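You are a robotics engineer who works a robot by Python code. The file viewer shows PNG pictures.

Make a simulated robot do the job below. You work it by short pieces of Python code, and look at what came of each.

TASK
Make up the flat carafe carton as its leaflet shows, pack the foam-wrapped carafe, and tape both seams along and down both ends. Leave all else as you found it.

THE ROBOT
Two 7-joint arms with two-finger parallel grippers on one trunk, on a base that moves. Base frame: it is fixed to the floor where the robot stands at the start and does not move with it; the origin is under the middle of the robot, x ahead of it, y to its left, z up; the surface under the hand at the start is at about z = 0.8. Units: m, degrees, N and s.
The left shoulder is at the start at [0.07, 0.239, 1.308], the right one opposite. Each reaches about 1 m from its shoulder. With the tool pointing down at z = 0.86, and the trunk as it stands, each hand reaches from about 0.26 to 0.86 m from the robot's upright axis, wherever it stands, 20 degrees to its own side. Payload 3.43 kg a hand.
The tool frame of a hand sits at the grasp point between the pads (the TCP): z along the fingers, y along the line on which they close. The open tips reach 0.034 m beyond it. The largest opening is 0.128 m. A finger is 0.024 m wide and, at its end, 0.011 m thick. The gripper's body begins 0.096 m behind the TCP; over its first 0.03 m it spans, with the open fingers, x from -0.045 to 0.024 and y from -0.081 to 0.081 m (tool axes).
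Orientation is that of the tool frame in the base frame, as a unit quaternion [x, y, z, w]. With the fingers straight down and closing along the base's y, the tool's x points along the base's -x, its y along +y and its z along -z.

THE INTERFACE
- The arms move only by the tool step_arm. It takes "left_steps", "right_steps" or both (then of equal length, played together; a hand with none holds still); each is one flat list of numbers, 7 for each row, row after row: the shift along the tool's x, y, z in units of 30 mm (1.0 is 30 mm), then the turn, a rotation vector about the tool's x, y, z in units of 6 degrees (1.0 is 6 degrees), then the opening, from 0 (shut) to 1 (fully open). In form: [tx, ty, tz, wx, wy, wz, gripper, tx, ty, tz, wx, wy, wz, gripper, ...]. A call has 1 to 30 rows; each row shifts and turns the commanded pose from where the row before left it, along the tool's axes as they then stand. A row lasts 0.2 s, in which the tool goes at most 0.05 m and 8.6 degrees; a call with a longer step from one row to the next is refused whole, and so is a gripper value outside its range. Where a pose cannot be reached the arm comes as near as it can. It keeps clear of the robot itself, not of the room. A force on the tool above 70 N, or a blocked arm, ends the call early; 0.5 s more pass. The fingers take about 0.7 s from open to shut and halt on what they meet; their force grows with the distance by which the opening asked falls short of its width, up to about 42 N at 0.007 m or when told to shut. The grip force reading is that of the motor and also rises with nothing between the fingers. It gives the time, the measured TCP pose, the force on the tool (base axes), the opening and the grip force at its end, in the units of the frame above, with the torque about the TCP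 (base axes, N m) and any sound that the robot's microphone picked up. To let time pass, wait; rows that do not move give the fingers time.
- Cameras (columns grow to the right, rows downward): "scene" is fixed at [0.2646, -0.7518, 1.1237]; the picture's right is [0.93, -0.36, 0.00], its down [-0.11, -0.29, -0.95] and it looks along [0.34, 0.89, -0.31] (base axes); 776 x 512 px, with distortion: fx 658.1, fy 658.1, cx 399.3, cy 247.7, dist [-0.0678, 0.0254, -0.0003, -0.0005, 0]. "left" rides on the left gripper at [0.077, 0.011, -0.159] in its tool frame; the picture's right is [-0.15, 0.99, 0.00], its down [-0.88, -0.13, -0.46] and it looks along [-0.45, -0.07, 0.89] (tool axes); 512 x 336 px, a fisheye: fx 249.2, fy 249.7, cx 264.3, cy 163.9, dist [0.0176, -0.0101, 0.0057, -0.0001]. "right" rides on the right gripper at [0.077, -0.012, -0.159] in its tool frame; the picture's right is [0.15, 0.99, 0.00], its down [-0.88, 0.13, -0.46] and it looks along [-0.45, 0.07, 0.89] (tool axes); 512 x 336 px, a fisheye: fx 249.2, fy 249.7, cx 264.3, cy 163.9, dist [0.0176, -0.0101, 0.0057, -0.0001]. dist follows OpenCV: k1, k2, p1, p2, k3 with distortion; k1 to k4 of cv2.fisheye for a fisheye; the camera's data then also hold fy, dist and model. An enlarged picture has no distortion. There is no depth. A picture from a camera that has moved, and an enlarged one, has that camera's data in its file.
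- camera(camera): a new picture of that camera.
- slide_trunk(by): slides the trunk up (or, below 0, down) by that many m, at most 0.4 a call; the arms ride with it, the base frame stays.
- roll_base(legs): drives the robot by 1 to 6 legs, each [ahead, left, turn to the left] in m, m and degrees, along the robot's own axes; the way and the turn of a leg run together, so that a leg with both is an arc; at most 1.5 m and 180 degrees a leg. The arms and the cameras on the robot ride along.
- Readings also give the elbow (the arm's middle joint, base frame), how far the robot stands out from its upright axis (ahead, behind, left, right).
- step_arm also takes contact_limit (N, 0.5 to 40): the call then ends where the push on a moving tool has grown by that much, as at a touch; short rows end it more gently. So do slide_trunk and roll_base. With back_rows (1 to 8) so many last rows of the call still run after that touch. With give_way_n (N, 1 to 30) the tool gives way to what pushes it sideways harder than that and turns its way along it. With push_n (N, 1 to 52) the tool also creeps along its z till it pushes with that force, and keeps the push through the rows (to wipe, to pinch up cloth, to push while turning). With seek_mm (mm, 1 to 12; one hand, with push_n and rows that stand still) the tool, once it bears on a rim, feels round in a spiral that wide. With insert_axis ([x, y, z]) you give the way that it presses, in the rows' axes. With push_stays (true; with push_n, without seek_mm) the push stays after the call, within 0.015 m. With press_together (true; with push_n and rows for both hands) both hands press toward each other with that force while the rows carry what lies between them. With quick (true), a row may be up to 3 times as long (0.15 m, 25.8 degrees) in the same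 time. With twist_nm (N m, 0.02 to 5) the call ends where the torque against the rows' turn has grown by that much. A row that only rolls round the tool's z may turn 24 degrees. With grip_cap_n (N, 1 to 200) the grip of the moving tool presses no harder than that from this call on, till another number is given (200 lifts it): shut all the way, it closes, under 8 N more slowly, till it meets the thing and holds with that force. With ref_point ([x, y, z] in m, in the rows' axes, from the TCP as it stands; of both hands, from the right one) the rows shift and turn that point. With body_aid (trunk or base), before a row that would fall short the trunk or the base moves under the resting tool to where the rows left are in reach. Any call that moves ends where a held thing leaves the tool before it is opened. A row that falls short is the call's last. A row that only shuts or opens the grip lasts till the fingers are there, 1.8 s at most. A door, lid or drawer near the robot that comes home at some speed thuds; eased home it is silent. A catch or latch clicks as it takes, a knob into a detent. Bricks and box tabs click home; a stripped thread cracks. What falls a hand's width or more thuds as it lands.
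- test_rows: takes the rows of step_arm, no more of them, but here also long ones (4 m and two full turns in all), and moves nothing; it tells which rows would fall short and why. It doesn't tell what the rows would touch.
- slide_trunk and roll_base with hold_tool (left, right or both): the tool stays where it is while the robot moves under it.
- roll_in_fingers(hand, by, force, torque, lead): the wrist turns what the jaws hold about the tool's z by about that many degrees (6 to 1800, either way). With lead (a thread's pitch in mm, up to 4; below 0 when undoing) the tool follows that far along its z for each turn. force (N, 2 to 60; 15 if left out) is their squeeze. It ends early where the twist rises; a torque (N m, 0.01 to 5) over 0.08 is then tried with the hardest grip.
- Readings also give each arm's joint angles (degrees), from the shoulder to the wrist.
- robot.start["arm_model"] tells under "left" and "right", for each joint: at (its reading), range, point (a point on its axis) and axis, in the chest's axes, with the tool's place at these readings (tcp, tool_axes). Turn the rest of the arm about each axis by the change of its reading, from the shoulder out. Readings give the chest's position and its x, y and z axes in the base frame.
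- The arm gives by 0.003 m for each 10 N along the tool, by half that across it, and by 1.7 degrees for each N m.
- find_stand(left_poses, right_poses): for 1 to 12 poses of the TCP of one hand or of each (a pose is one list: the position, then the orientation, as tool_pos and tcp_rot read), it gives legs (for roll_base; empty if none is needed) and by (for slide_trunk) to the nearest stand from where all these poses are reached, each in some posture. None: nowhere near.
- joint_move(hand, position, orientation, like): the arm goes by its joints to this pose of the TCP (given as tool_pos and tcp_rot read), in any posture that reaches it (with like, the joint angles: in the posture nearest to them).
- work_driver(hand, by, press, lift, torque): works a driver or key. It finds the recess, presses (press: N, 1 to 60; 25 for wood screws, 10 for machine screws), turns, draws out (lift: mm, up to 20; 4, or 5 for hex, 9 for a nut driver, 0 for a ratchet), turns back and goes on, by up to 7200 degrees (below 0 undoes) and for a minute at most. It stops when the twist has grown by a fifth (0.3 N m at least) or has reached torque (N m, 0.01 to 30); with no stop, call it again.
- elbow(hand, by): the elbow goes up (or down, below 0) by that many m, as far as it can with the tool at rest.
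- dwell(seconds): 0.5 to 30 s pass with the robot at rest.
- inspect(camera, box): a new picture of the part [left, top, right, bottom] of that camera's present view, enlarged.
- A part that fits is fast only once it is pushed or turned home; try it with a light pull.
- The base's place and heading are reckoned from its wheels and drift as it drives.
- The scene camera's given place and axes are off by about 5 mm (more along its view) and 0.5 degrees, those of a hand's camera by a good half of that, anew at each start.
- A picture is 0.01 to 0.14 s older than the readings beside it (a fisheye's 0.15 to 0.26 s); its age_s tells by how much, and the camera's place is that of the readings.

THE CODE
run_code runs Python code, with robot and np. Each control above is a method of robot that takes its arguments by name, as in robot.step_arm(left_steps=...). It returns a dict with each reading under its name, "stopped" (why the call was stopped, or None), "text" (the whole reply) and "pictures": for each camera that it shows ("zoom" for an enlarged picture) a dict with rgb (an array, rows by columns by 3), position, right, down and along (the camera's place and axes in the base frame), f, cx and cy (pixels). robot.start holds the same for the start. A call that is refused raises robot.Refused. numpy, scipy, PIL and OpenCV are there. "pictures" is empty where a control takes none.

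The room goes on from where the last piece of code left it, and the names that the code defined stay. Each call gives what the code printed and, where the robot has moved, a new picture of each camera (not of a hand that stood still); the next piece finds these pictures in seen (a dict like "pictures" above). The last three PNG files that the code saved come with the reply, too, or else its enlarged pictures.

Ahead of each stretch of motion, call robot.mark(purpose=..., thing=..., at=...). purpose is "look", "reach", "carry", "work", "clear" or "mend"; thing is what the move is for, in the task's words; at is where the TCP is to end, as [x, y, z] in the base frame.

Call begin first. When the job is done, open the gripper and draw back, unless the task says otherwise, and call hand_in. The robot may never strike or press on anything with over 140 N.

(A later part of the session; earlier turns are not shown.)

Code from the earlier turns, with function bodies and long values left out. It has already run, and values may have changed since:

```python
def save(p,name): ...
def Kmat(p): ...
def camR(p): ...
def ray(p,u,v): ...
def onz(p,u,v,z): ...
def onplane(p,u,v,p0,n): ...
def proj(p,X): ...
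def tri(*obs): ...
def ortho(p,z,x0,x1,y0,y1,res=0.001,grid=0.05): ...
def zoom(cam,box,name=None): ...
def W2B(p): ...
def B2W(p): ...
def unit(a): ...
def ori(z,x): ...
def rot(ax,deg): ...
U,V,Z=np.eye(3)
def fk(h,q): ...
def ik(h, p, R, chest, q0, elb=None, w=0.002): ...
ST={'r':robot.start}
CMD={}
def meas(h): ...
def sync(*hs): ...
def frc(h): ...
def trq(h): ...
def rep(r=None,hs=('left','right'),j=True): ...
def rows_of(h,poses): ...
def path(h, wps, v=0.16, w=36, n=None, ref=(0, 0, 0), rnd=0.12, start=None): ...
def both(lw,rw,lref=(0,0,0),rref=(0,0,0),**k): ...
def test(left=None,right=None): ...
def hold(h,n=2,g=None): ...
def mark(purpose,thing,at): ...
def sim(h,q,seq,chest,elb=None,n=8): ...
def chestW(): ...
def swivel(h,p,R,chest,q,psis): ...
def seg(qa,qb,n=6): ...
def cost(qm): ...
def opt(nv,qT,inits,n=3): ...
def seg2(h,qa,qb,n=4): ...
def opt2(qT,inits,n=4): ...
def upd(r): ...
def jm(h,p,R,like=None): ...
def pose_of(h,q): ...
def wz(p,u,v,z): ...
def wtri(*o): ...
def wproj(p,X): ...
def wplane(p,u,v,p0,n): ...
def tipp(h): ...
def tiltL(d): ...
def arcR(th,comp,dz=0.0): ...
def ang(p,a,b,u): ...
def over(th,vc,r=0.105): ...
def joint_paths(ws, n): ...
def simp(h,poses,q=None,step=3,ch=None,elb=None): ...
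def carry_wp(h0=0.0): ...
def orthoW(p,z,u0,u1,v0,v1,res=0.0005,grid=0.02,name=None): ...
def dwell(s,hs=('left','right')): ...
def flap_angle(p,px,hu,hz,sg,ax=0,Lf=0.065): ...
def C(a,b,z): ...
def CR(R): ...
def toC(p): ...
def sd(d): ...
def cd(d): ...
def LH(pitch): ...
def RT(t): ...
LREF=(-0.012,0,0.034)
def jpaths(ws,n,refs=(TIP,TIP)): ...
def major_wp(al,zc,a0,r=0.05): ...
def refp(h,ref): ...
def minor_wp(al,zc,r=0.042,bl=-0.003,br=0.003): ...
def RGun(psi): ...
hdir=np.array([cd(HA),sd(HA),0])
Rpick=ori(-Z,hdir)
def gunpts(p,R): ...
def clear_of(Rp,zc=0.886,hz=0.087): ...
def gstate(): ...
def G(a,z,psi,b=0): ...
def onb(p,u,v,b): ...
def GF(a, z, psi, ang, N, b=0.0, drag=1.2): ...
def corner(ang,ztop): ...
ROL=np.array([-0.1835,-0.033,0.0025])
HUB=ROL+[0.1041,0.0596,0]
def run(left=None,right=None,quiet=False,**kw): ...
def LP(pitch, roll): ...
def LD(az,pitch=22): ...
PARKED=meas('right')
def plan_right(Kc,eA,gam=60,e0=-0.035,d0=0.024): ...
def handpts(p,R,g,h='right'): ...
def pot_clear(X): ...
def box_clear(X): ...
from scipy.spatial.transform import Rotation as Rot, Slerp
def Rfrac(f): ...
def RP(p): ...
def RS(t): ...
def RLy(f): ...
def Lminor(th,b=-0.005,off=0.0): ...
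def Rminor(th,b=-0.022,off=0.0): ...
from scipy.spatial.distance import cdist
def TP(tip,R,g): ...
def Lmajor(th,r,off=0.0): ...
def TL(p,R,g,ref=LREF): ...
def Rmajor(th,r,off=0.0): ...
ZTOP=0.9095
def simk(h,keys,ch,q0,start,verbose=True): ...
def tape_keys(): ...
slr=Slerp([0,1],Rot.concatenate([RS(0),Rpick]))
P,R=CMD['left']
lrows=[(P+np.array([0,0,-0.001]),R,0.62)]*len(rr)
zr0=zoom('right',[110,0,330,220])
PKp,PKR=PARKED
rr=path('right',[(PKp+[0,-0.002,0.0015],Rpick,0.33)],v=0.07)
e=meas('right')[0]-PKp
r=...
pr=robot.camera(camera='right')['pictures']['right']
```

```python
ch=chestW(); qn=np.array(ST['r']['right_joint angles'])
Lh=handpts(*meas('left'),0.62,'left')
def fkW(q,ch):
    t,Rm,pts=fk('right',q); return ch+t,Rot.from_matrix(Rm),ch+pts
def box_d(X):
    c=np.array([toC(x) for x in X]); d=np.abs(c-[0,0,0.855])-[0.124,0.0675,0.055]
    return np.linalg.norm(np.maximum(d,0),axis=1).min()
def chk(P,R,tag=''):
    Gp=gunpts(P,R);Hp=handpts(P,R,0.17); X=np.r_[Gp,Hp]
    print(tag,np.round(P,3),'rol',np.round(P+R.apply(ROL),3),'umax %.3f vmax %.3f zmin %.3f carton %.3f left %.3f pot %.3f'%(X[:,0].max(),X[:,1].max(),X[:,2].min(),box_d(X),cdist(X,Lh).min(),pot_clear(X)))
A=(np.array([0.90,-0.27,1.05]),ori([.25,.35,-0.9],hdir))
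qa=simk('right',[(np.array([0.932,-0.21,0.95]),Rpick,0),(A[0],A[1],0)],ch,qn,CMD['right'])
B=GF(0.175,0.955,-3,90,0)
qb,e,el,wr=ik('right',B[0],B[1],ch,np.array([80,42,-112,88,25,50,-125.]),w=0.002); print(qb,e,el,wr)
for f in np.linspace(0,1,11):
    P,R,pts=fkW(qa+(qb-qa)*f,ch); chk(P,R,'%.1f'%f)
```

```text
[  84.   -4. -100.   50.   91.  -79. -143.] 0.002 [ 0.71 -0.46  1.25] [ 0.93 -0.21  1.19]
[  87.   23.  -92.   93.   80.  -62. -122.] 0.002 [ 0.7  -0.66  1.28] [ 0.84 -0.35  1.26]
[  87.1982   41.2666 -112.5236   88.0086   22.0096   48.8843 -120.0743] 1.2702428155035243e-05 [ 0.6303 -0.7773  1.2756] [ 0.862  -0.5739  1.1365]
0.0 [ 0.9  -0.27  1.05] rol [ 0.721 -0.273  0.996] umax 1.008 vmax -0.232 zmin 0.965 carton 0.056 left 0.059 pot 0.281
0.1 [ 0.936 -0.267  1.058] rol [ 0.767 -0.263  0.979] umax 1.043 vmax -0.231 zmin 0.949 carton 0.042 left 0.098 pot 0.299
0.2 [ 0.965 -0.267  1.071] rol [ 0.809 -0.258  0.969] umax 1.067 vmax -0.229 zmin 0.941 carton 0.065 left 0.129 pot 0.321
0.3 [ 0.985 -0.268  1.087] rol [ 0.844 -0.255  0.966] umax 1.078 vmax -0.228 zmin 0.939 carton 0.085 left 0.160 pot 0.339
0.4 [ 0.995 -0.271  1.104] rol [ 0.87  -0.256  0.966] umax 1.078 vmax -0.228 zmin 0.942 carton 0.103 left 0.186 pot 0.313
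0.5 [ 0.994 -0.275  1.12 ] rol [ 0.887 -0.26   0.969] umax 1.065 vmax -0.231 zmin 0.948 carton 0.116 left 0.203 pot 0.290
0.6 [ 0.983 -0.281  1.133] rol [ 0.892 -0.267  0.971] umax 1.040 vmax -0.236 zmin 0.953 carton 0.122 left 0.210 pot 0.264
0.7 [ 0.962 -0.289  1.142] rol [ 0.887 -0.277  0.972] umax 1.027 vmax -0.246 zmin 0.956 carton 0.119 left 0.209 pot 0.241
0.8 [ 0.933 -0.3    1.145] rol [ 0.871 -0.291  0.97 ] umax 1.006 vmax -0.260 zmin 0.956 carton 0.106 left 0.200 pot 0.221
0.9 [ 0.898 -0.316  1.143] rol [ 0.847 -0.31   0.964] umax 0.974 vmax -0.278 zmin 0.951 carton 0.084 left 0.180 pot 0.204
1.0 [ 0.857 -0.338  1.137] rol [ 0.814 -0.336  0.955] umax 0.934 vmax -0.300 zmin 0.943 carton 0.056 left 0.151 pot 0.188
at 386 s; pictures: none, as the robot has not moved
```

```python
A=(np.array([0.875,-0.29,1.10]),ori([.35,.5,-0.79],[0.93,0.1,0.35]))
lift=[(np.array([0.932,-0.21,0.96]),Rpick,0),(A[0],A[1],0)]
qa=simk('right',lift,ch,qn,CMD['right'])
rr=path('right',lift,v=0.14,w=30)
for a in rr[2::2]: chk(a[0],a[1])
test(right=rr)
B=GF(0.16,0.975,0,90,0)
qb,e,el,wr=ik('right',B[0],B[1],ch,np.array([80,42,-108,95,18,42,-122.]),w=0.002); print(qb,e,el,wr)
for f in np.linspace(0,1,11):
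    P,R,pts=fkW(qa+(qb-qa)*f,ch); chk(P,R,'%.1f'%f)
```

```text
[  84.   -3. -100.   51.   92.  -79. -143.] 0.001 [ 0.71 -0.46  1.26] [ 0.93 -0.21  1.2 ]
[  85.   33.  -86.  107.   73.  -57. -112.] 0.002 [ 0.67 -0.72  1.27] [ 0.79 -0.41  1.29]
 [ 0.935 -0.206  0.896] rol [ 0.75  -0.229  0.893] umax 1.047 vmax -0.129 zmin 0.858 carton 0.028 left 0.082 pot 0.323
 [ 0.932 -0.21   0.949] rol [ 0.747 -0.233  0.946] umax 1.044 vmax -0.133 zmin 0.912 carton 0.026 left 0.079 pot 0.319
 [ 0.918 -0.229  0.993] rol [ 0.734 -0.245  0.973] umax 1.024 vmax -0.166 zmin 0.943 carton 0.038 left 0.066 pot 0.306
 [ 0.901 -0.253  1.035] rol [ 0.719 -0.257  0.995] umax 1.010 vmax -0.208 zmin 0.961 carton 0.055 left 0.054 pot 0.293
 [ 0.884 -0.277  1.077] rol [ 0.708 -0.266  1.019] umax 0.994 vmax -0.241 zmin 0.983 carton 0.079 left 0.058 pot 0.282
 [ 0.875 -0.29   1.1  ] rol [ 0.702 -0.27   1.033] umax 0.985 vmax -0.245 zmin 0.997 carton 0.091 left 0.067 pot 0.279
TEST every row is in reach
[  86.2336   45.1349 -107.3746   94.8487   17.1781   44.1214 -118.7762] 2.9317936043453167e-05 [ 0.6124 -0.7991  1.2737] [ 0.8374 -0.5744  1.1585]
0.0 [ 0.875 -0.29   1.1  ] rol [ 0.702 -0.27   1.033] umax 0.985 vmax -0.245 zmin 0.997 carton 0.091 left 0.067 pot 0.279
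0.1 [ 0.904 -0.285  1.111] rol [ 0.741 -0.26   1.024] umax 1.010 vmax -0.234 zmin 0.995 carton 0.088 left 0.095 pot 0.297
0.2 [ 0.927 -0.283  1.125] rol [ 0.776 -0.255  1.019] umax 1.026 vmax -0.228 zmin 0.993 carton 0.090 left 0.120 pot 0.316
0.3 [ 0.941 -0.283  1.14 ] rol [ 0.804 -0.254  1.017] umax 1.032 vmax -0.225 zmin 0.993 carton 0.104 left 0.139 pot 0.325
0.4 [ 0.948 -0.284  1.154] rol [ 0.826 -0.256  1.016] umax 1.028 vmax -0.227 zmin 0.995 carton 0.113 left 0.157 pot 0.303
0.5 [ 0.946 -0.287  1.166] rol [ 0.84  -0.261  1.015] umax 1.014 vmax -0.231 zmin 0.997 carton 0.116 left 0.170 pot 0.284
0.6 [ 0.936 -0.292  1.175] rol [ 0.847 -0.269  1.013] umax 0.993 vmax -0.238 zmin 0.997 carton 0.116 left 0.177 pot 0.263
0.7 [ 0.919 -0.298  1.179] rol [ 0.845 -0.28   1.008] umax 0.985 vmax -0.249 zmin 0.994 carton 0.111 left 0.178 pot 0.243
0.8 [ 0.895 -0.307  1.177] rol [ 0.836 -0.294  1.001] umax 0.969 vmax -0.264 zmin 0.987 carton 0.100 left 0.175 pot 0.225
0.9 [ 0.866 -0.321  1.17 ] rol [ 0.821 -0.313  0.989] umax 0.944 vmax -0.284 zmin 0.977 carton 0.083 left 0.158 pot 0.210
1.0 [ 0.833 -0.338  1.158] rol [ 0.799 -0.337  0.975] umax 0.914 vmax -0.301 zmin 0.962 carton 0.062 left 0.138 pot 0.197
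at 386 s; pictures: scene
```

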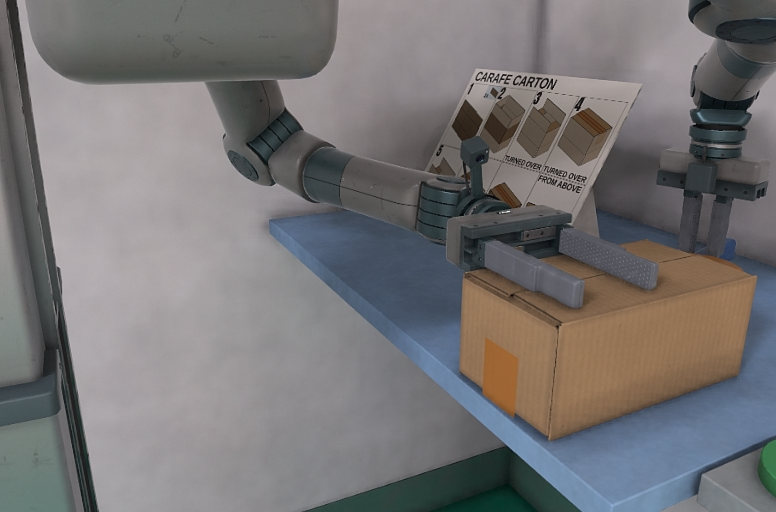

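```python
mark('carry','tape gun',GF(0.137,ZTOP-0.058,-3,90,5)[0])
r=run(right=rr)
qa=np.array(ST['r']['right_joint angles']); ch=chestW()
qb,e,el,wr=ik('right',B[0],B[1],ch,np.r_[qa[:4]+[-6,10,-12,-12],15,44,-118.],w=0.002); print(qb,e,el,wr)
P0,R0,_=fkW(qa,ch); dP=CMD['right'][0]-P0; dR=CMD['right'][1]*R0.inv(); print(dP,np.degrees(dR.magnitude()))
sw=[]
for s in np.linspace(0,1,19)[1:]:
    f=0.5*s+0.5*(3*s*s-2*s**3)
    P,R,_=fkW(qa+(qb-qa)*f,ch)
    sw.append((P+dP*(1-f),Rot.from_rotvec(dR.as_rotvec()*(1-f))*R,0.0))
for a in sw[1::2]: chk(a[0],a[1])
print(max(np.degrees((b[1]*a[1].inv()).magnitude()) for a,b in zip(sw,sw[1:])))
test(right=sw)
```

```text
t 389.6 stopped: None ["right joints allow a turn about the tool's z of: [320.0, -70.0]", 'stops so far: 2']
  right [ 0.8731 -0.2901  1.099 ] z [ 0.348  0.501 -0.793] x [0.901 0.054 0.43 ] F [-0.4 -0.1 -4.7] T [ 0.07 -0.22 -0.06] w 0.0218 41.9 err [-1.9 -0.1 -1. ] 0.2
     q [90.8, 32.4, -93.3, 107.6, 74.4, -52.0, -109.6] elb [ 0.668 -0.723  1.305]
[  85.5569   45.0593 -106.3736   94.8061   16.285    43.8    -118.0783] 1.1460325429858424e-05 [ 0.6123 -0.8005  1.2708] [ 0.8374 -0.5744  1.1585]
[ 0.006  -0.0039 -0.0053] 0.7179559972106047
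 [ 0.895 -0.285  1.109] rol [ 0.729 -0.262  1.028] umax 1.002 vmax -0.236 zmin 0.995 carton 0.090 left 0.086 pot 0.292
 [ 0.918 -0.282  1.123] rol [ 0.763 -0.256  1.023] umax 1.020 vmax -0.229 zmin 0.996 carton 0.091 left 0.114 pot 0.312
 [ 0.936 -0.281  1.141] rol [ 0.797 -0.254  1.021] umax 1.028 vmax -0.225 zmin 0.997 carton 0.103 left 0.135 pot 0.327
 [ 0.943 -0.283  1.16 ] rol [ 0.823 -0.258  1.019] umax 1.019 vmax -0.228 zmin 0.999 carton 0.114 left 0.156 pot 0.298
 [ 0.934 -0.289  1.174] rol [ 0.837 -0.267  1.017] umax 0.993 vmax -0.236 zmin 1.000 carton 0.115 left 0.169 pot 0.271
 [ 0.913 -0.298  1.18 ] rol [ 0.838 -0.281  1.01 ] umax 0.979 vmax -0.251 zmin 0.996 carton 0.109 left 0.173 pot 0.243
 [ 0.885 -0.311  1.176] rol [ 0.828 -0.3    0.999] umax 0.959 vmax -0.270 zmin 0.986 carton 0.095 left 0.168 pot 0.222
 [ 0.856 -0.325  1.168] rol [ 0.813 -0.32   0.986] umax 0.935 vmax -0.288 zmin 0.974 carton 0.077 left 0.150 pot 0.207
 [ 0.833 -0.338  1.158] rol [ 0.799 -0.337  0.975] umax 0.914 vmax -0.301 zmin 0.962 carton 0.062 left 0.138 pot 0.197
6.2324173423757445
TEST every row is in reach
at 390 s; pictures: scene, right
```

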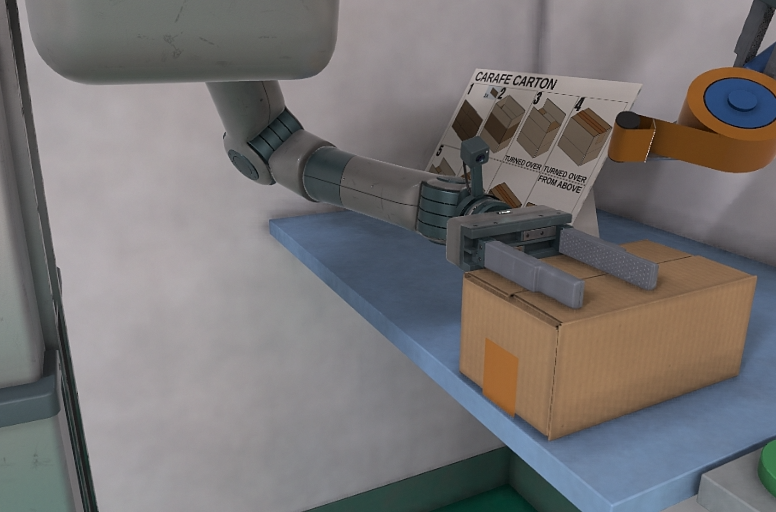

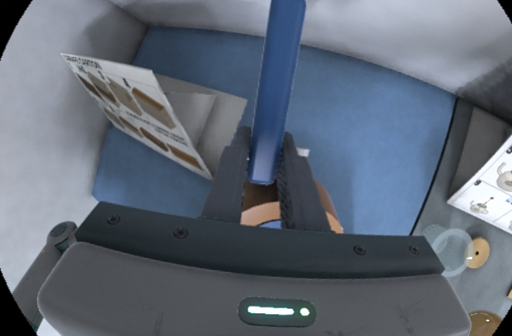

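```python
r=run(right=sw)
print(frc('left'))
ks=tape_keys()
test(right=[(k[0],k[1],0.0) for k in ks])
```

```text
t 394.5 stopped: None ["right joints allow a turn about the tool's z of: [320.0, -110.0]", 'stops so far: 2']
  right [ 0.8321 -0.3369  1.1588] z [-0.021  1.    -0.002] x [0.009 0.003 1.   ] F [-0.7  0.9 -4.3] T [-0.05  0.04  0.04] w 0.0218 42.0 err [-0.4  1.5  0.3] 0.5
     q [97.5, 41.0, -124.8, 96.1, 34.7, 47.7, -132.4] elb [ 0.63  -0.783  1.329]
[0.2912 1.9812 7.9   ]
TEST right hand would fall short: row 8, 9, 10, 11, 12, 13 (row 8: joint 4 at its end (1 is at the shoulder); short by 0.04 m and 2.0 degrees; another posture of the arm reaches the last pose; with body_aid the robot looks for a place from which the rows are in reach)
at 395 s; pictures: scene, right
```

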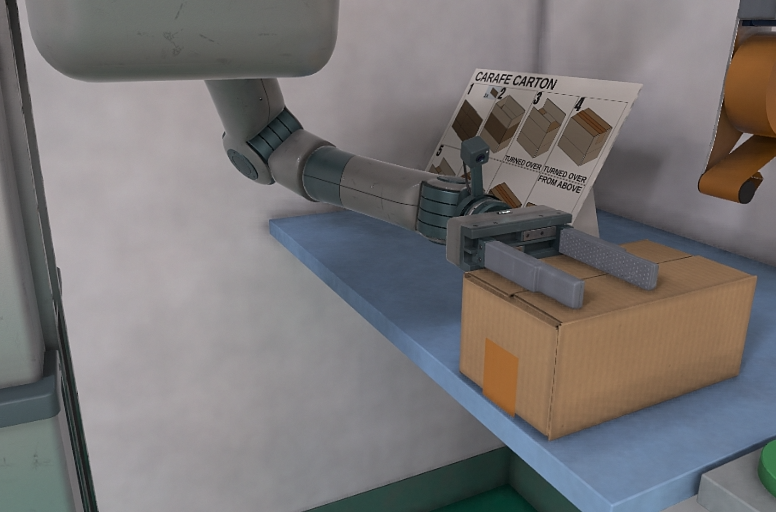

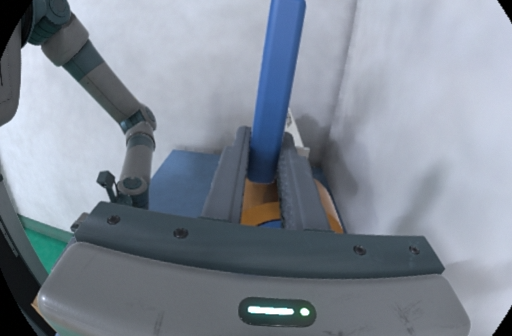

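```python
r=robot.roll_base(legs=[[-0.14,-0.007,0]],hold_tool='both'); upd(r); rep(r); print(chestW())
print(toC(refp('left',LREF)))
ks=tape_keys()
test(right=[(k[0],k[1],0.0) for k in ks])
zs=zoom('scene',[440,130,776,460],'z1.png')
zs2=zoom('scene',[666,110,776,220],'z2.png')
pl=robot.camera(camera='left')['pictures']['left']
zl=zoom('left',[0,0,200,200],'z3.png')
X=refp('right',ROL); print(X,wproj(zs2,np.array([X+[0,0.025,0],X-[0,0.025,0]])),wproj(zl,np.array([X+[0,0.025,0],X-[0,0.025,0]])))
```

```text
t 398.1 stopped: None ['stops so far: 2']
  left [ 0.5895 -0.3568  0.9232] z [ 0.031 -0.999 -0.013] x [ 0.001 -0.013  1.   ] F [-3.2 -0.1  6.2] T [ 0.14  0.02 -0.01] w 0.0781 0.1 err [0. 0. 0.] 0.0
     q [31.0, 29.3, -61.9, 94.0, 135.9, -34.4, 83.1] elb [0.367 0.138 0.979]
  right [ 0.832  -0.3388  1.1583] z [-0.019  1.    -0.001] x [0.001 0.001 1.   ] F [-0.5  0.6 -4.5] T [-0.04  0.05  0.05] w 0.0218 42.0 err [0. 0. 0.] 0.0
     q [93.0, 25.1, -125.3, 59.0, 34.3, 66.8, -119.9] elb [ 0.543 -0.687  1.305]
[ 0.0837 -0.2872  1.3026]
[-0.05   -0.0496  0.9108]
TEST every row is in reach
[ 0.7987 -0.3371  0.9748] [[334.17   339.6604]
 [529.8829 383.1451]] [[115.8857 459.9048]
 [203.0043 431.7114]]
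at 398 s; pictures: scene, right, z1.png, z2.png, z3.png
```

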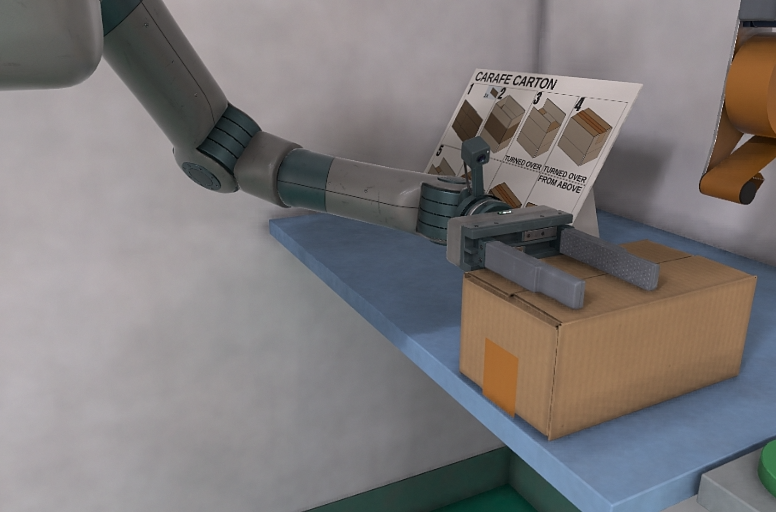

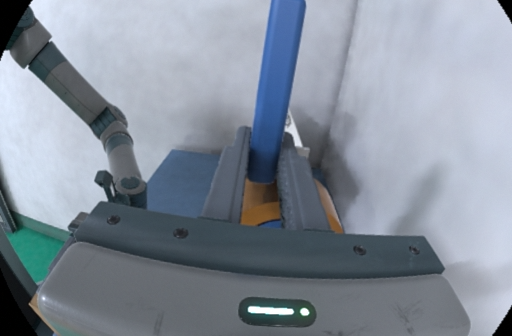

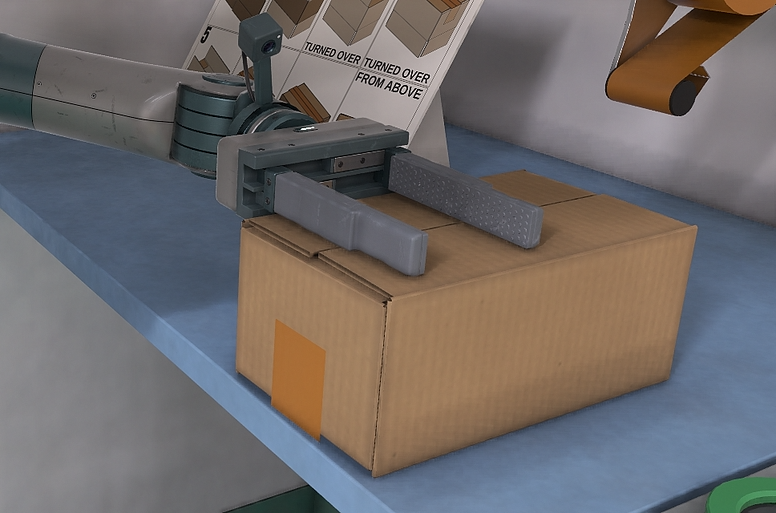

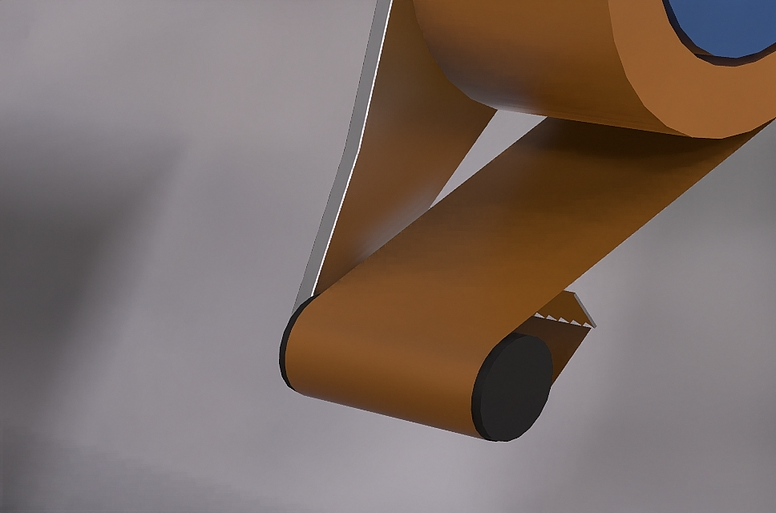

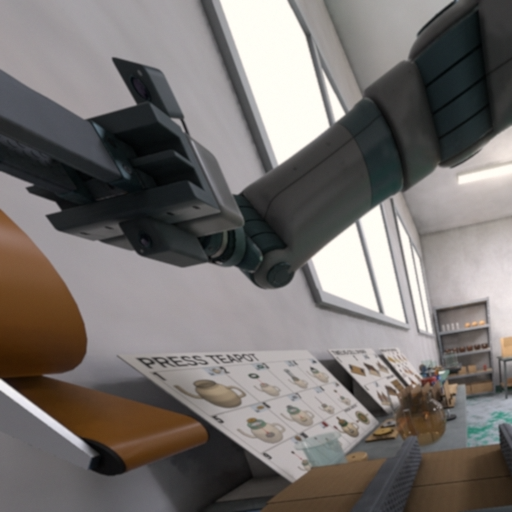

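```python
a=wtri((zs2,511,387),(zl,189,430)); b=wtri((zs2,316,344),(zl,103,458)); print(a,b)
P,R=meas('right'); print('ROL',R.inv().apply((a[0]+b[0])/2-P))
zs3=zoom('scene',[620,210,776,310],'z1.png')
zl2=zoom('left',[30,140,170,280],'z2.png')
zl3=zoom('left',[0,120,110,230],'z3.png')
for n,X in (('seam far',C(0.121,0,0.9095)),('fl',C(0.121,0.0675,0.9095)),('fr',C(0.121,-0.0675,0.9095))): print(n,X,wproj(zs3,X),wproj(zl2,X))
print(wproj(zl3,np.array([a[0],b[0]])))
```

```text
(array([ 0.8006, -0.3566,  0.9758]), array([0.0031, 0.0031])) (array([ 0.7974, -0.3085,  0.9757]), array([0.0024, 0.0024]))
ROL [-0.1826 -0.0326  0.007 ]
seam far [ 0.7605 -0.3375  0.9095] [[380.2328 216.2571]] [[274.9934 217.0879]]
fl [ 0.7591 -0.27    0.9095] [[134.5345 136.2064]] [[ 69.3128 384.6132]]
fr [ 0.7619 -0.405   0.9095] [[670.6496 310.8775]] [[379.4398 132.0171]]
[[259.3423 159.1195]
 [ 74.2352 219.945 ]]
at 398 s; pictures: z1.png, z2.png, z3.png
```

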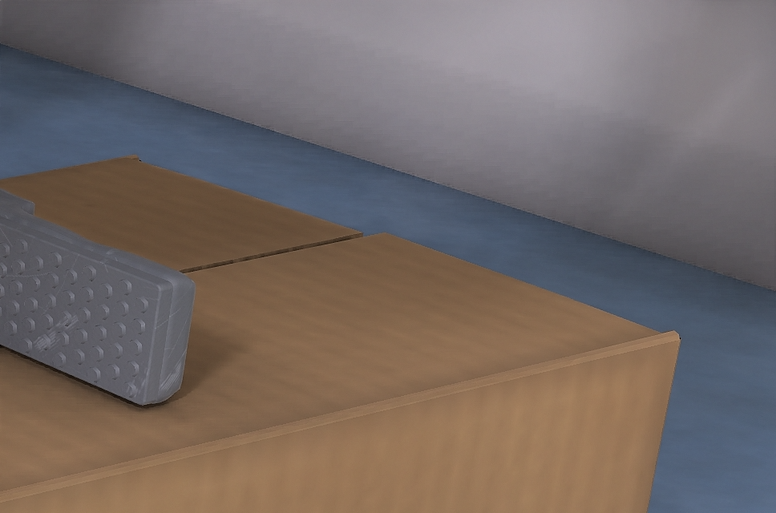

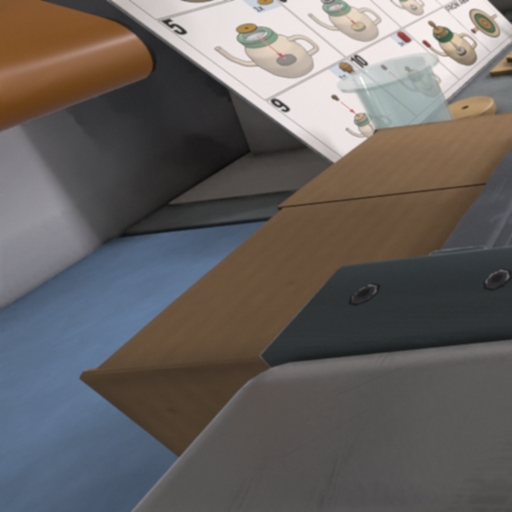

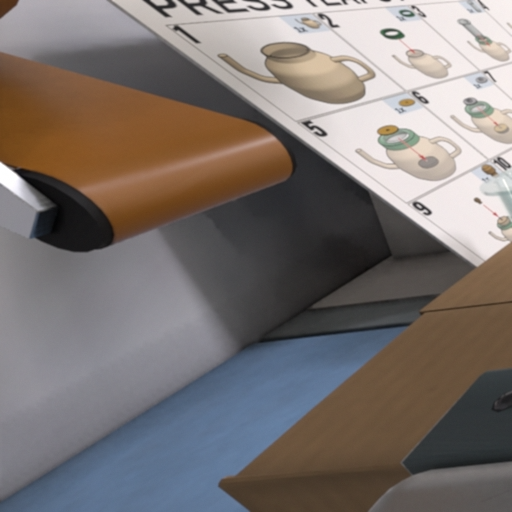

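```python
a=wtri((zs2,511,387),(zl3,258,149)); b=wtri((zs2,316,344),(zl3,60,209)); print(a,b)
rc=(a[0]+b[0])/2; print('roller',rc,'ROL',R.inv().apply(rc-P))
s1=wtri((zs3,384,234),(zl2,279,207)); s2=wtri((zs3,362,233),(zl2,284,209)); print(s1,s2)
print('fl',wtri((zs3,137,157),(zl2,82,376)),'fr',wtri((zs3,678,334),(zl2,378,129)))
print('near seam scene',wz(zs,314,254,0.9085),'nr',wz(zs,390,297,0.9075),'nl',wz(zs,245,220,0.9075))
print('left finger tip seen',wplane(zs3,150,405,np.array([0,0,0.9108]),Z),'kin',refp('left',(-0.012,-0.039,0.034)))
```

```text
(array([ 0.7989, -0.3578,  0.9762]), array([0.0031, 0.0031])) (array([ 0.7972, -0.3086,  0.9764]), array([0.003, 0.003]))
roller [ 0.7981 -0.3332  0.9763] ROL [-0.182  -0.0336  0.0064]
(array([ 0.7594, -0.3408,  0.9092]), array([0.0027, 0.0027])) (array([ 0.7552, -0.3387,  0.9095]), array([0.0027, 0.0027]))
fl (array([ 0.7587, -0.2726,  0.9071]), array([0.002, 0.002])) fr (array([ 0.7631, -0.4073,  0.9078]), array([0.0026, 0.0026]))
near seam scene [ 0.5163 -0.3438  0.9085] nr [ 0.5179 -0.408   0.9075] nl [ 0.5127 -0.2758  0.9075]
left finger tip seen [ 0.6279 -0.3972  0.9108] kin [ 0.6295 -0.3895  0.9108]
at 398 s; pictures: none, as the robot has not moved
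```

```python
ROL=np.array([-0.1822,-0.0335,0.0064]); HUB=np.array([-0.078,0.0266,0.0064])
CF={'o':np.array([0.637,-0.3418,0]),'yaw':1.0}; ZTOP=0.9085
print('glass top',[wplane(zl2,390,68,np.array([0,vv,0]),V) for vv in (-0.52,-0.54,-0.56)])
g=GF(0.137,ZTOP-0.058,-3,90,5); print(toC(g[0]+g[1].apply(ROL)))
sync('left','right')
rr=path('right',[(k[0],k[1],0.0) for k in (GF(0.158,ZTOP-0.045,-3,90,0),GF(0.146,ZTOP-0.060,-3,90,0))],v=0.09)
P,R=CMD['left']
lrows=[(P+np.array([-0.001,0,-0.004])*min(1,(i+1)/3),R,0.62) for i in range(len(rr))]
test(left=lrows,right=rr)
r=run(left=lrows,right=rr)
print(toC(refp('left',LREF))); gstate()
zl=zoom('left',[0,110,200,310],'z1.png')
```

```text
glass top [array([ 0.8325, -0.52  ,  0.9084]), array([ 0.8486, -0.54  ,  0.9025]), array([ 0.8648, -0.56  ,  0.8965])]
[ 0.1299 -0.      0.8523]
TEST every row is in reach
t 401.2 stopped: None ["left joints allow a turn about the tool's z of: [270.0, -110.0]", "right joints allow a turn about the tool's z of: [300.0, -60.0]", 'stops so far: 2']
  left [ 0.589  -0.3584  0.922 ] z [ 0.031 -0.999 -0.013] x [ 0.001 -0.013  1.   ] F [ 2.7 -1.4  9.7] T [ 0.16  0.06 -0.06] w 0.0781 0.1 err [ 0.4 -1.6  2.8] 0.0
     q [30.8, 29.3, -61.8, 94.1, 135.9, -34.4, 83.0] elb [0.367 0.138 0.979]
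  right [ 0.8249 -0.345   1.0285] z [-0.016  1.     0.005] x [ 0.05  -0.004  0.999] F [ 0.1  0.4 -3.8] T [-0.06  0.09  0.03] w 0.0218 41.9 err [-1.1 -0.1 -0.2] 0.3
     q [78.6, 21.2, -121.6, 45.8, 30.4, 72.8, -122.0] elb [ 0.543 -0.656  1.202]
[-0.0479 -0.0496  0.9096]
  roller [0.1453 0.0009 0.8482] psi -2.9 Fnet [0.1 0.4 0.9] T [-0.01  0.03  0.03] w 0.0218 | left F [ 2.7 -1.4  9.7] [ 0.16  0.05 -0.06] | None []
at 401 s; pictures: scene, right, left, z1.png
```

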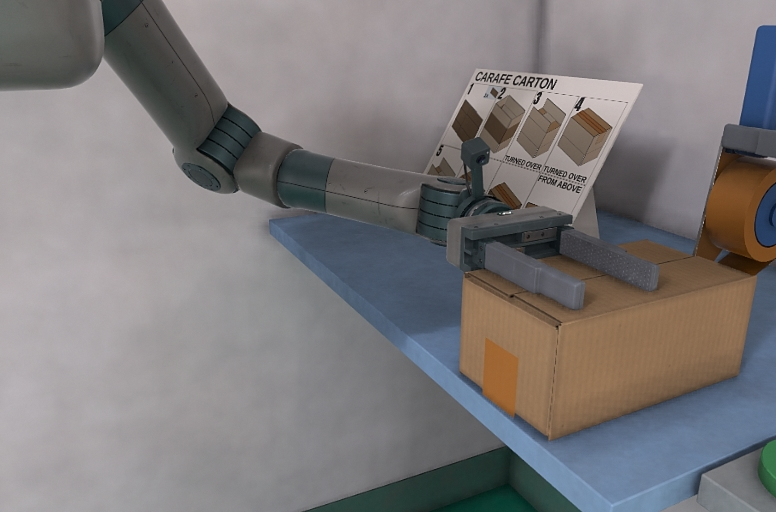

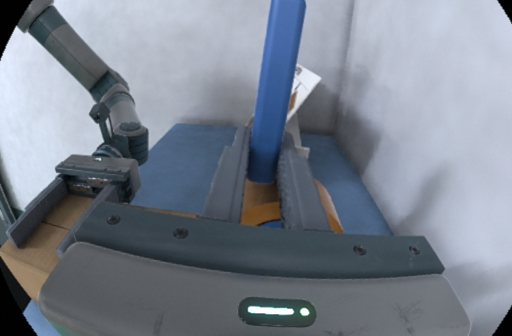

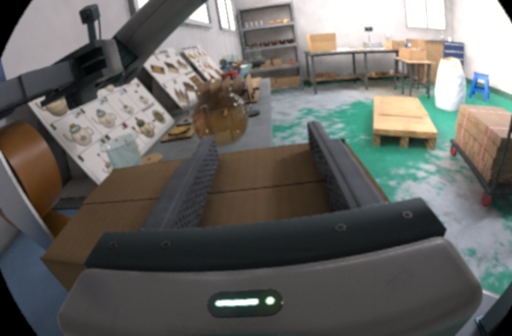

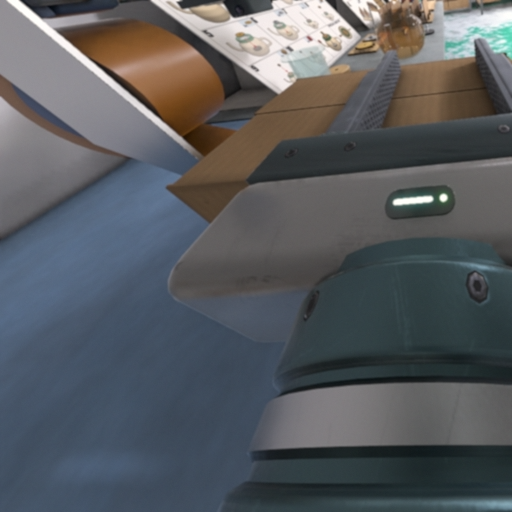

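```python
def GR_(*a,**k):
    g=GF(*a,**k); return (g[0],g[1],0.0)
mark('work','top seam',GF(0.035,ZTOP+0.0125,12,0,9)[0])
rr=path('right',[GR_(0.137,ZTOP-0.061,-3,90,5.5)],n=6)
P,R=CMD['left']
lrows=[(P+np.array([0.0005,0,-0.0033])*min(1,(i+1)/2),R,0.62) for i in range(len(rr))]
r=run(left=lrows,right=rr,quiet=True); gstate()
```

```text
rows 0 ['heard: rip']
  roller [0.1354 0.0016 0.8493] psi -2.8 Fnet [5.6 0.4 0.7] T [ 0.03 -1.09  0.03] w 0.0218 | left F [-1.5  1.6 15.9] [0.24 0.07 0.03] | None ['heard: rip']
at 403 s; pictures: scene, right
```

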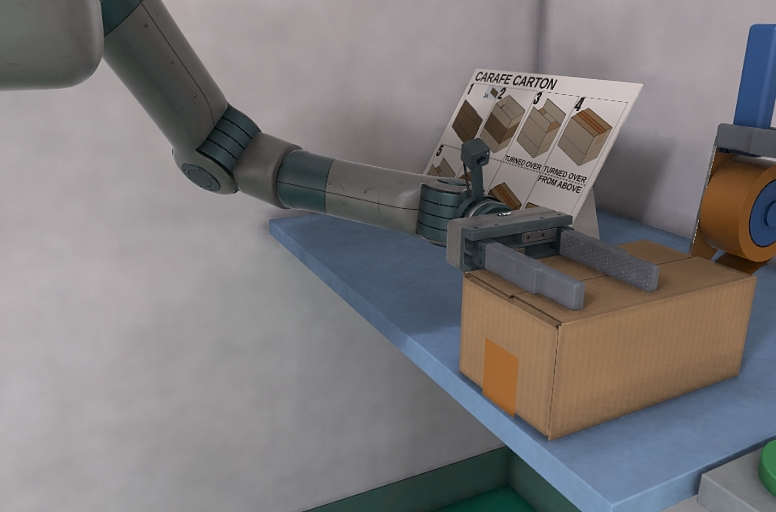

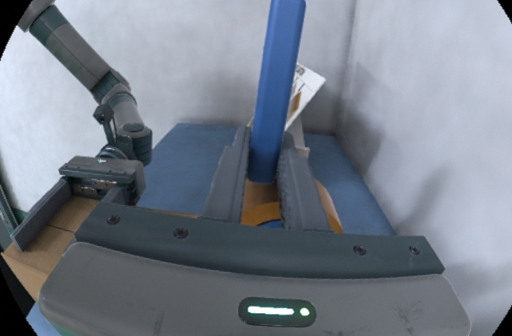

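```python
rr=[GR_(0.1365,z,ps,90,5.5) for z,ps in zip(np.linspace(ZTOP-0.057,corner(90,ZTOP)[1],10),np.linspace(-3,0,10))]
for a_,ps,N in ((78,0.5,5.5),(66,1.2,5.8),(54,2,6.2),(42,3,6.7),(30,4,7.2),(18,5,7.8),(8,6,8.3),(0.01,7,8.8)): rr.append(GR_(*corner(a_,ZTOP),ps,a_,N))
rr+= [GR_(a_,ZTOP+0.0125,8,0,9.5) for a_ in (0.117,0.111)]
test(right=rr)
r=run(right=rr,quiet=True); gstate()
zs=zoom('scene',[596,170,776,330],'z1.png')
```

```text
TEST every row is in reach
   rows 0 ['heard: snap, rip, rip']
  roller [0.1086 0.0009 0.9207] psi 8.1 Fnet [ 0.6 -0.5 11.1] T [ 0.06 -0.12 -0.02] w 0.0218 | left F [-0.4  1.8 13.9] [ 0.13  0.12 -0.05] | None ['heard: snap, rip, rip']
at 407 s; pictures: scene, right, z1.png
```

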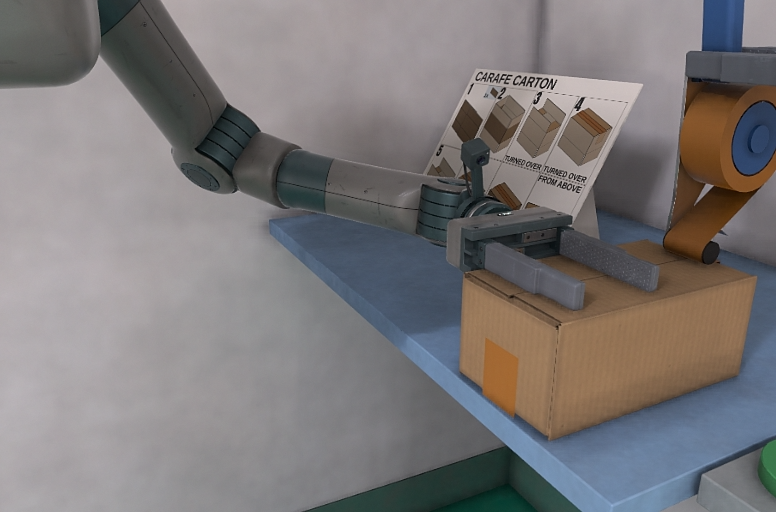

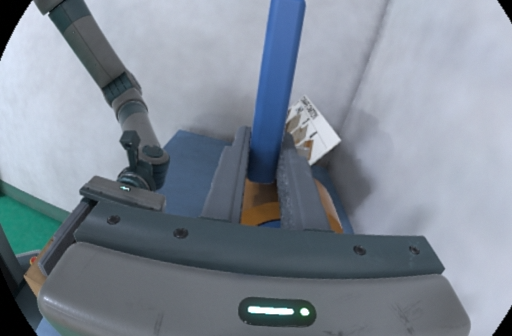

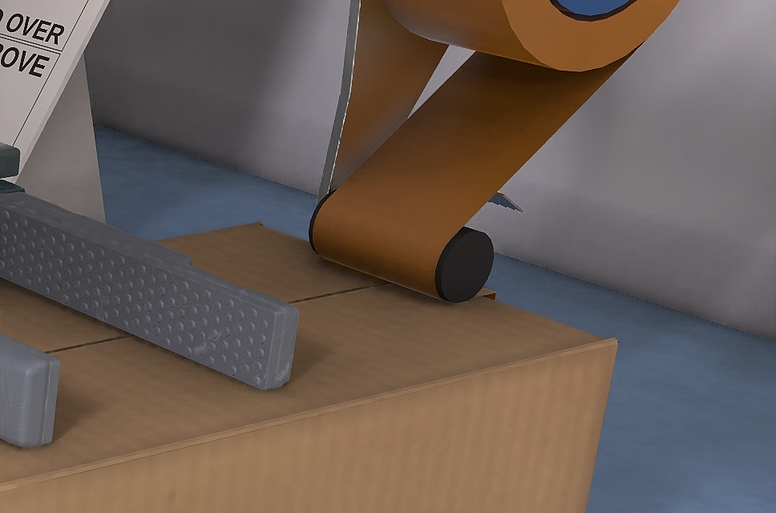

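```python
rr=[GR_(a_,ZTOP+0.0125,ps,0,N) for a_,ps,N in zip(np.linspace(0.105,0.037,11),np.linspace(8.3,12,11),np.linspace(9.5,11,11))]
r=run(right=rr,quiet=True); gstate(); rep(r)
zs=zoom('scene',[560,170,776,330],'z1.png')
zl=zoom('left',[30,120,230,290],'z2.png')
```

```text
rows 0 ['heard: rip, rip']
  roller [0.0327 0.0016 0.921 ] psi 11.9 Fnet [ 1.2  0.3 11.6] T [ 0.03 -0.33  0.02] w 0.0218 | left F [-0.9  1.5 15. ] [0.2  0.06 0.  ] | None ['heard: rip, rip']
t 409.8 stopped: None ["right joints allow a turn about the tool's z of: [330.0, -100.0]", 'heard: rip, rip', 'stops so far: 2']
  left [ 0.589  -0.3584  0.9215] z [ 0.03  -0.999 -0.01 ] x [-0.   -0.01  1.  ] F [-1.   1.5 15. ] T [0.2  0.06 0.  ] w 0.0781 0.1 err [-0.1 -1.6  5.6] 0.2
     q [30.7, 29.0, -61.5, 93.4, 136.1, -34.9, 82.7] elb [0.362 0.131 0.976]
  right [ 0.665  -0.3467  1.1062] z [-0.018  1.     0.003] x [-0.206 -0.007  0.978] F [1.2 0.3 6.9] T [-0.02 -0.2   0.02] w 0.0218 41.8 err [-3.5  0.9  4.4] 0.5
     q [87.6, 43.7, -118.2, 97.4, 28.4, 45.0, -146.0] elb [ 0.473 -0.803  1.273]
at 410 s; pictures: scene, right, z1.png, z2.png
```

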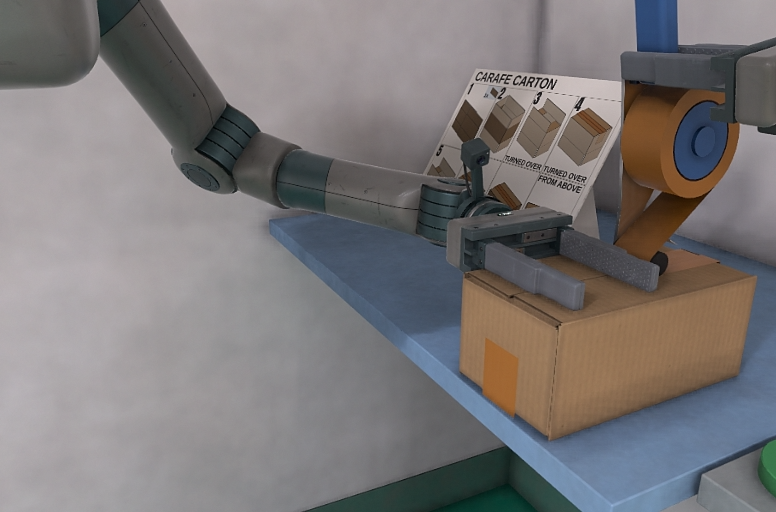

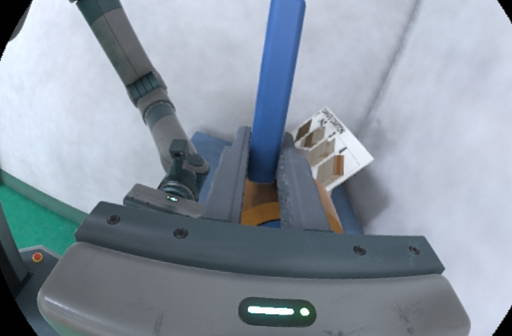

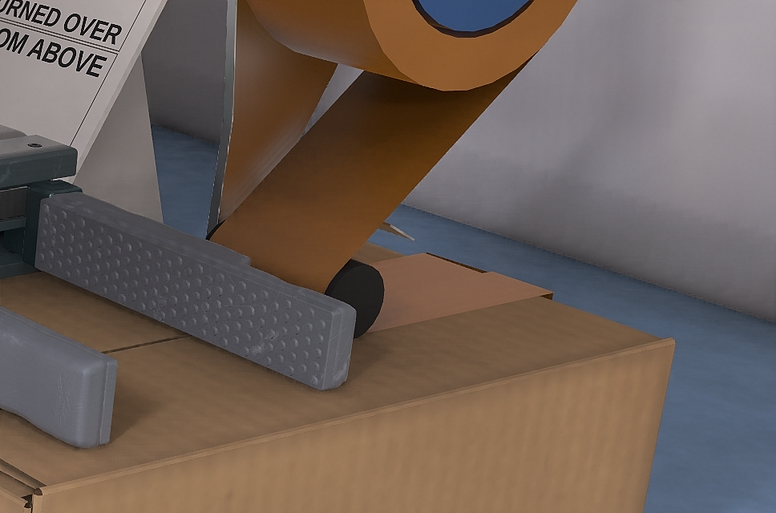

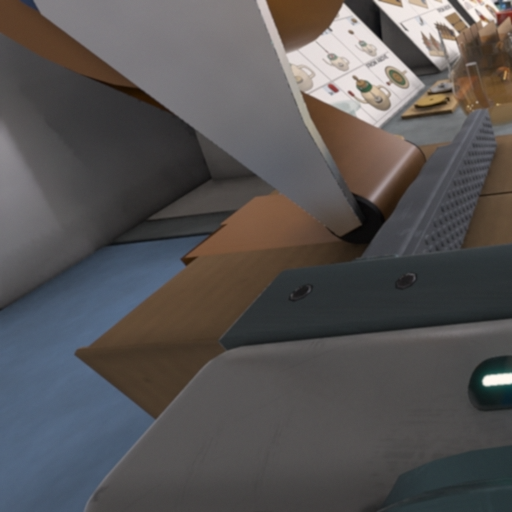

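```python
mark('work','carton',C(-0.015,0.084,0.923))
p0=CMD['left'][0]+CMD['left'][1].apply(LREF); c0=toC(p0); print(c0)
lrows=path('left',[(C(c0[0]-0.001,c0[1],0.922),CR(LH(1.5)),0.62),(C(c0[0]-0.001,0.052,0.922),CR(LH(4)),0.62),(C(-0.015,0.052,0.919),CR(LH(4)),0.7),(C(-0.015,0.051,0.9005),CR(LH(4)),0.7)],ref=LREF,v=0.065)
rr=path('right',[GR_(0.037,ZTOP+0.0125,12,0,12.5)],n=2); rr=rr+[rr[-1]]*(len(lrows)-2)
print([np.round(toC(a[0]+a[1].apply(LREF)),3).tolist() for a in lrows])
r=run(left=lrows,right=rr,quiet=True); gstate(); print(toC(refp('left',LREF)))
zs=zoom('scene',[440,130,776,460],'z1.png')
```

```text
[-0.0478 -0.048   0.9035]
[[-0.048, -0.048, 0.907], [-0.048, -0.048, 0.916], [-0.049, -0.042, 0.922], [-0.049, -0.03, 0.922], [-0.049, -0.018, 0.922], [-0.049, -0.006, 0.922], [-0.049, 0.006, 0.922], [-0.049, 0.018, 0.922], [-0.049, 0.03, 0.922], [-0.049, 0.042, 0.922], [-0.045, 0.051, 0.922], [-0.034, 0.052, 0.921], [-0.022, 0.052, 0.92], [-0.015, 0.052, 0.914], [-0.015, 0.051, 0.904], [-0.015, 0.051, 0.901]]
  roller [0.0324 0.002  0.9209] psi 11.8 Fnet [ 1.  -0.5 15. ] T [ 0.03 -0.28  0.01] w 0.0218 | left F [-0.  -0.1 14.3] [-0.51  0.14 -0.05] | None []
[-0.0135  0.0479  0.9093]
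at 414 s; pictures: scene, left, z1.png
```

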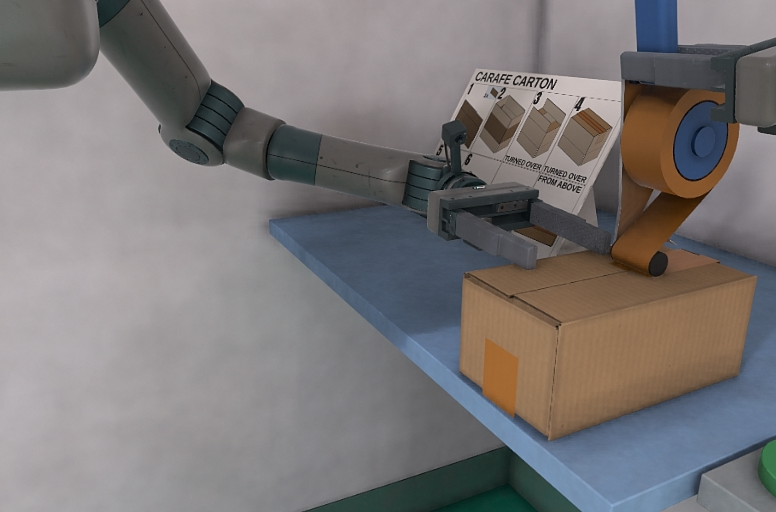

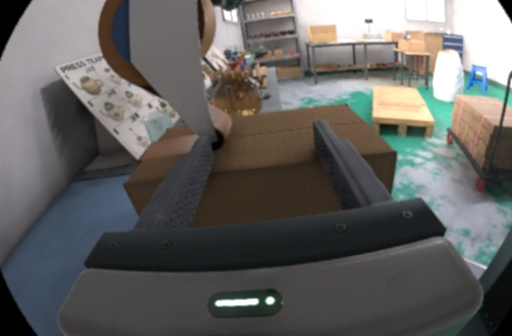

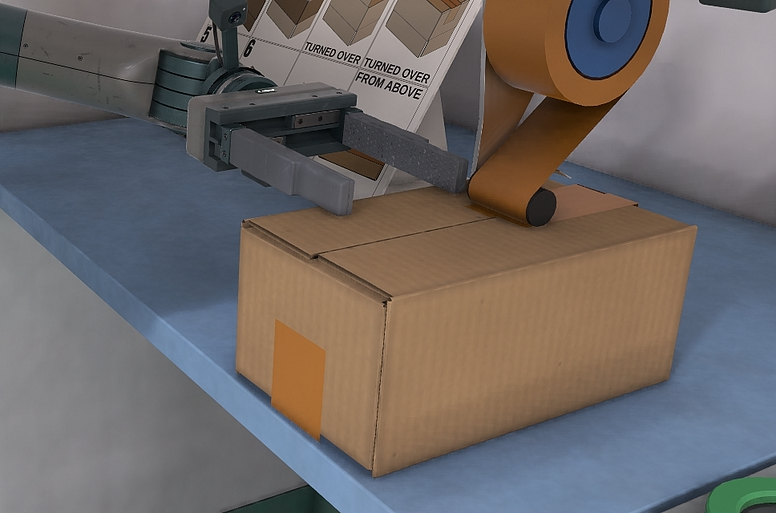

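```python
n=21
rr=[GR_(a_,ZTOP+0.0125,ps,0,N) for a_,ps,N in zip(np.linspace(0.033,-0.113,n),np.linspace(12.3,22,n),np.linspace(11,9,n))]
P,R=CMD['left']
lrows=[(P+np.array([0,0.001,-0.003])*min(1,(i+1)/3),R,0.7) for i in range(len(rr))]
test(left=lrows,right=rr)
mark('work','top seam',GF(-0.136,ZTOP-0.058,52,-90,5.5)[0])
r=run(left=lrows,right=rr,quiet=True); gstate(); rep(r)
zs=zoom('scene',[420,130,776,460],'z1.png')
cor=[]
angs=np.linspace(-0.01,-90,12)
for a_ in angs: cor.append(GR_(*corner(a_,ZTOP),np.interp(-a_,[0,25,50,72,90],[22,30,39,46,50]),a_,np.interp(-a_,[0,25,50,72,90],[8.5,6.8,5.8,5.5,5.5])))
dn=[GR_(-0.1365,z,ps,-90,5.7) for z,ps in zip(np.linspace(ZTOP-0.006,ZTOP-0.060,11),np.linspace(50,52,11))]
test(right=cor+dn); simp('right',cor+dn,step=4)
```

```text
TEST every row is in reach
   rows 0 ['heard: rip, rip, rip, rip']
  roller [-0.1164  0.0021  0.9199] psi 21.8 Fnet [1.  0.8 9.7] T [ 0.06 -0.53  0.  ] w 0.0218 | left F [ 0.4  0.3 21.2] [-0.73  0.14  0.  ] | None ['heard: rip, rip, rip, rip']
t 418.4 stopped: None ["left joints allow a turn about the tool's z of: [270.0, -100.0]", "right joints allow a turn about the tool's z of: [360.0, -100.0]", 'heard: rip, rip, rip, rip', 'stops so far: 2']
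  left [ 0.6207 -0.2581  0.922 ] z [ 0.033 -0.999 -0.039] x [-0.    -0.039  0.999] F [ 0.4  0.3 21.2] T [-0.73  0.13  0.  ] w 0.0874 0.0 err [ 0.8 -1.1 10.2] 1.8
     q [31.4, 36.8, -57.2, 89.8, 141.8, -45.1, 79.9] elb [0.355 0.186 1.006]
  right [ 0.484  -0.3496  1.1014] z [-0.015  1.     0.005] x [-0.372 -0.01   0.928] F [1.  0.8 5. ] T [ 0.02 -0.35  0.  ] w 0.0218 41.6 err [-2.4  1.2  2.5] 0.9
     q [67.4, 60.3, -100.2, 128.9, 11.3, 23.5, -153.9] elb [ 0.361 -0.885  1.203]
TEST every row is in reach
0 [  67.   61. -101.  129.   11.   24. -154.] 0.0 [ 0.36 -0.88  1.21] [ 0.48 -0.59  1.1 ]
4 [  59.   63.  -97.  133.    7.   21. -166.] 0.0 [ 0.34 -0.89  1.19] [ 0.44 -0.59  1.09]
8 [  45.   64.  -88.  136.   -5.   19. -172.] 0.0 [ 0.3  -0.9   1.15] [ 0.41 -0.59  1.07]
12 [  33.   64.  -78.  135.  -17.   20. -171.] 0.0 [ 0.27 -0.9   1.13] [ 0.39 -0.59  1.04]
16 [  28.   62.  -75.  133.  -20.   22. -172.] 0.0 [ 0.26 -0.89  1.11] [ 0.39 -0.59  1.02]
20 [  23.   61.  -72.  130.  -23.   25. -172.] 0.0 [ 0.25 -0.88  1.09] [ 0.38 -0.59  1.  ]
22 [  21.   60.  -70.  128.  -25.   26. -172.] 0.0 [ 0.24 -0.88  1.08] [ 0.38 -0.59  0.99]
at 418 s; pictures: scene, right, z1.png
```

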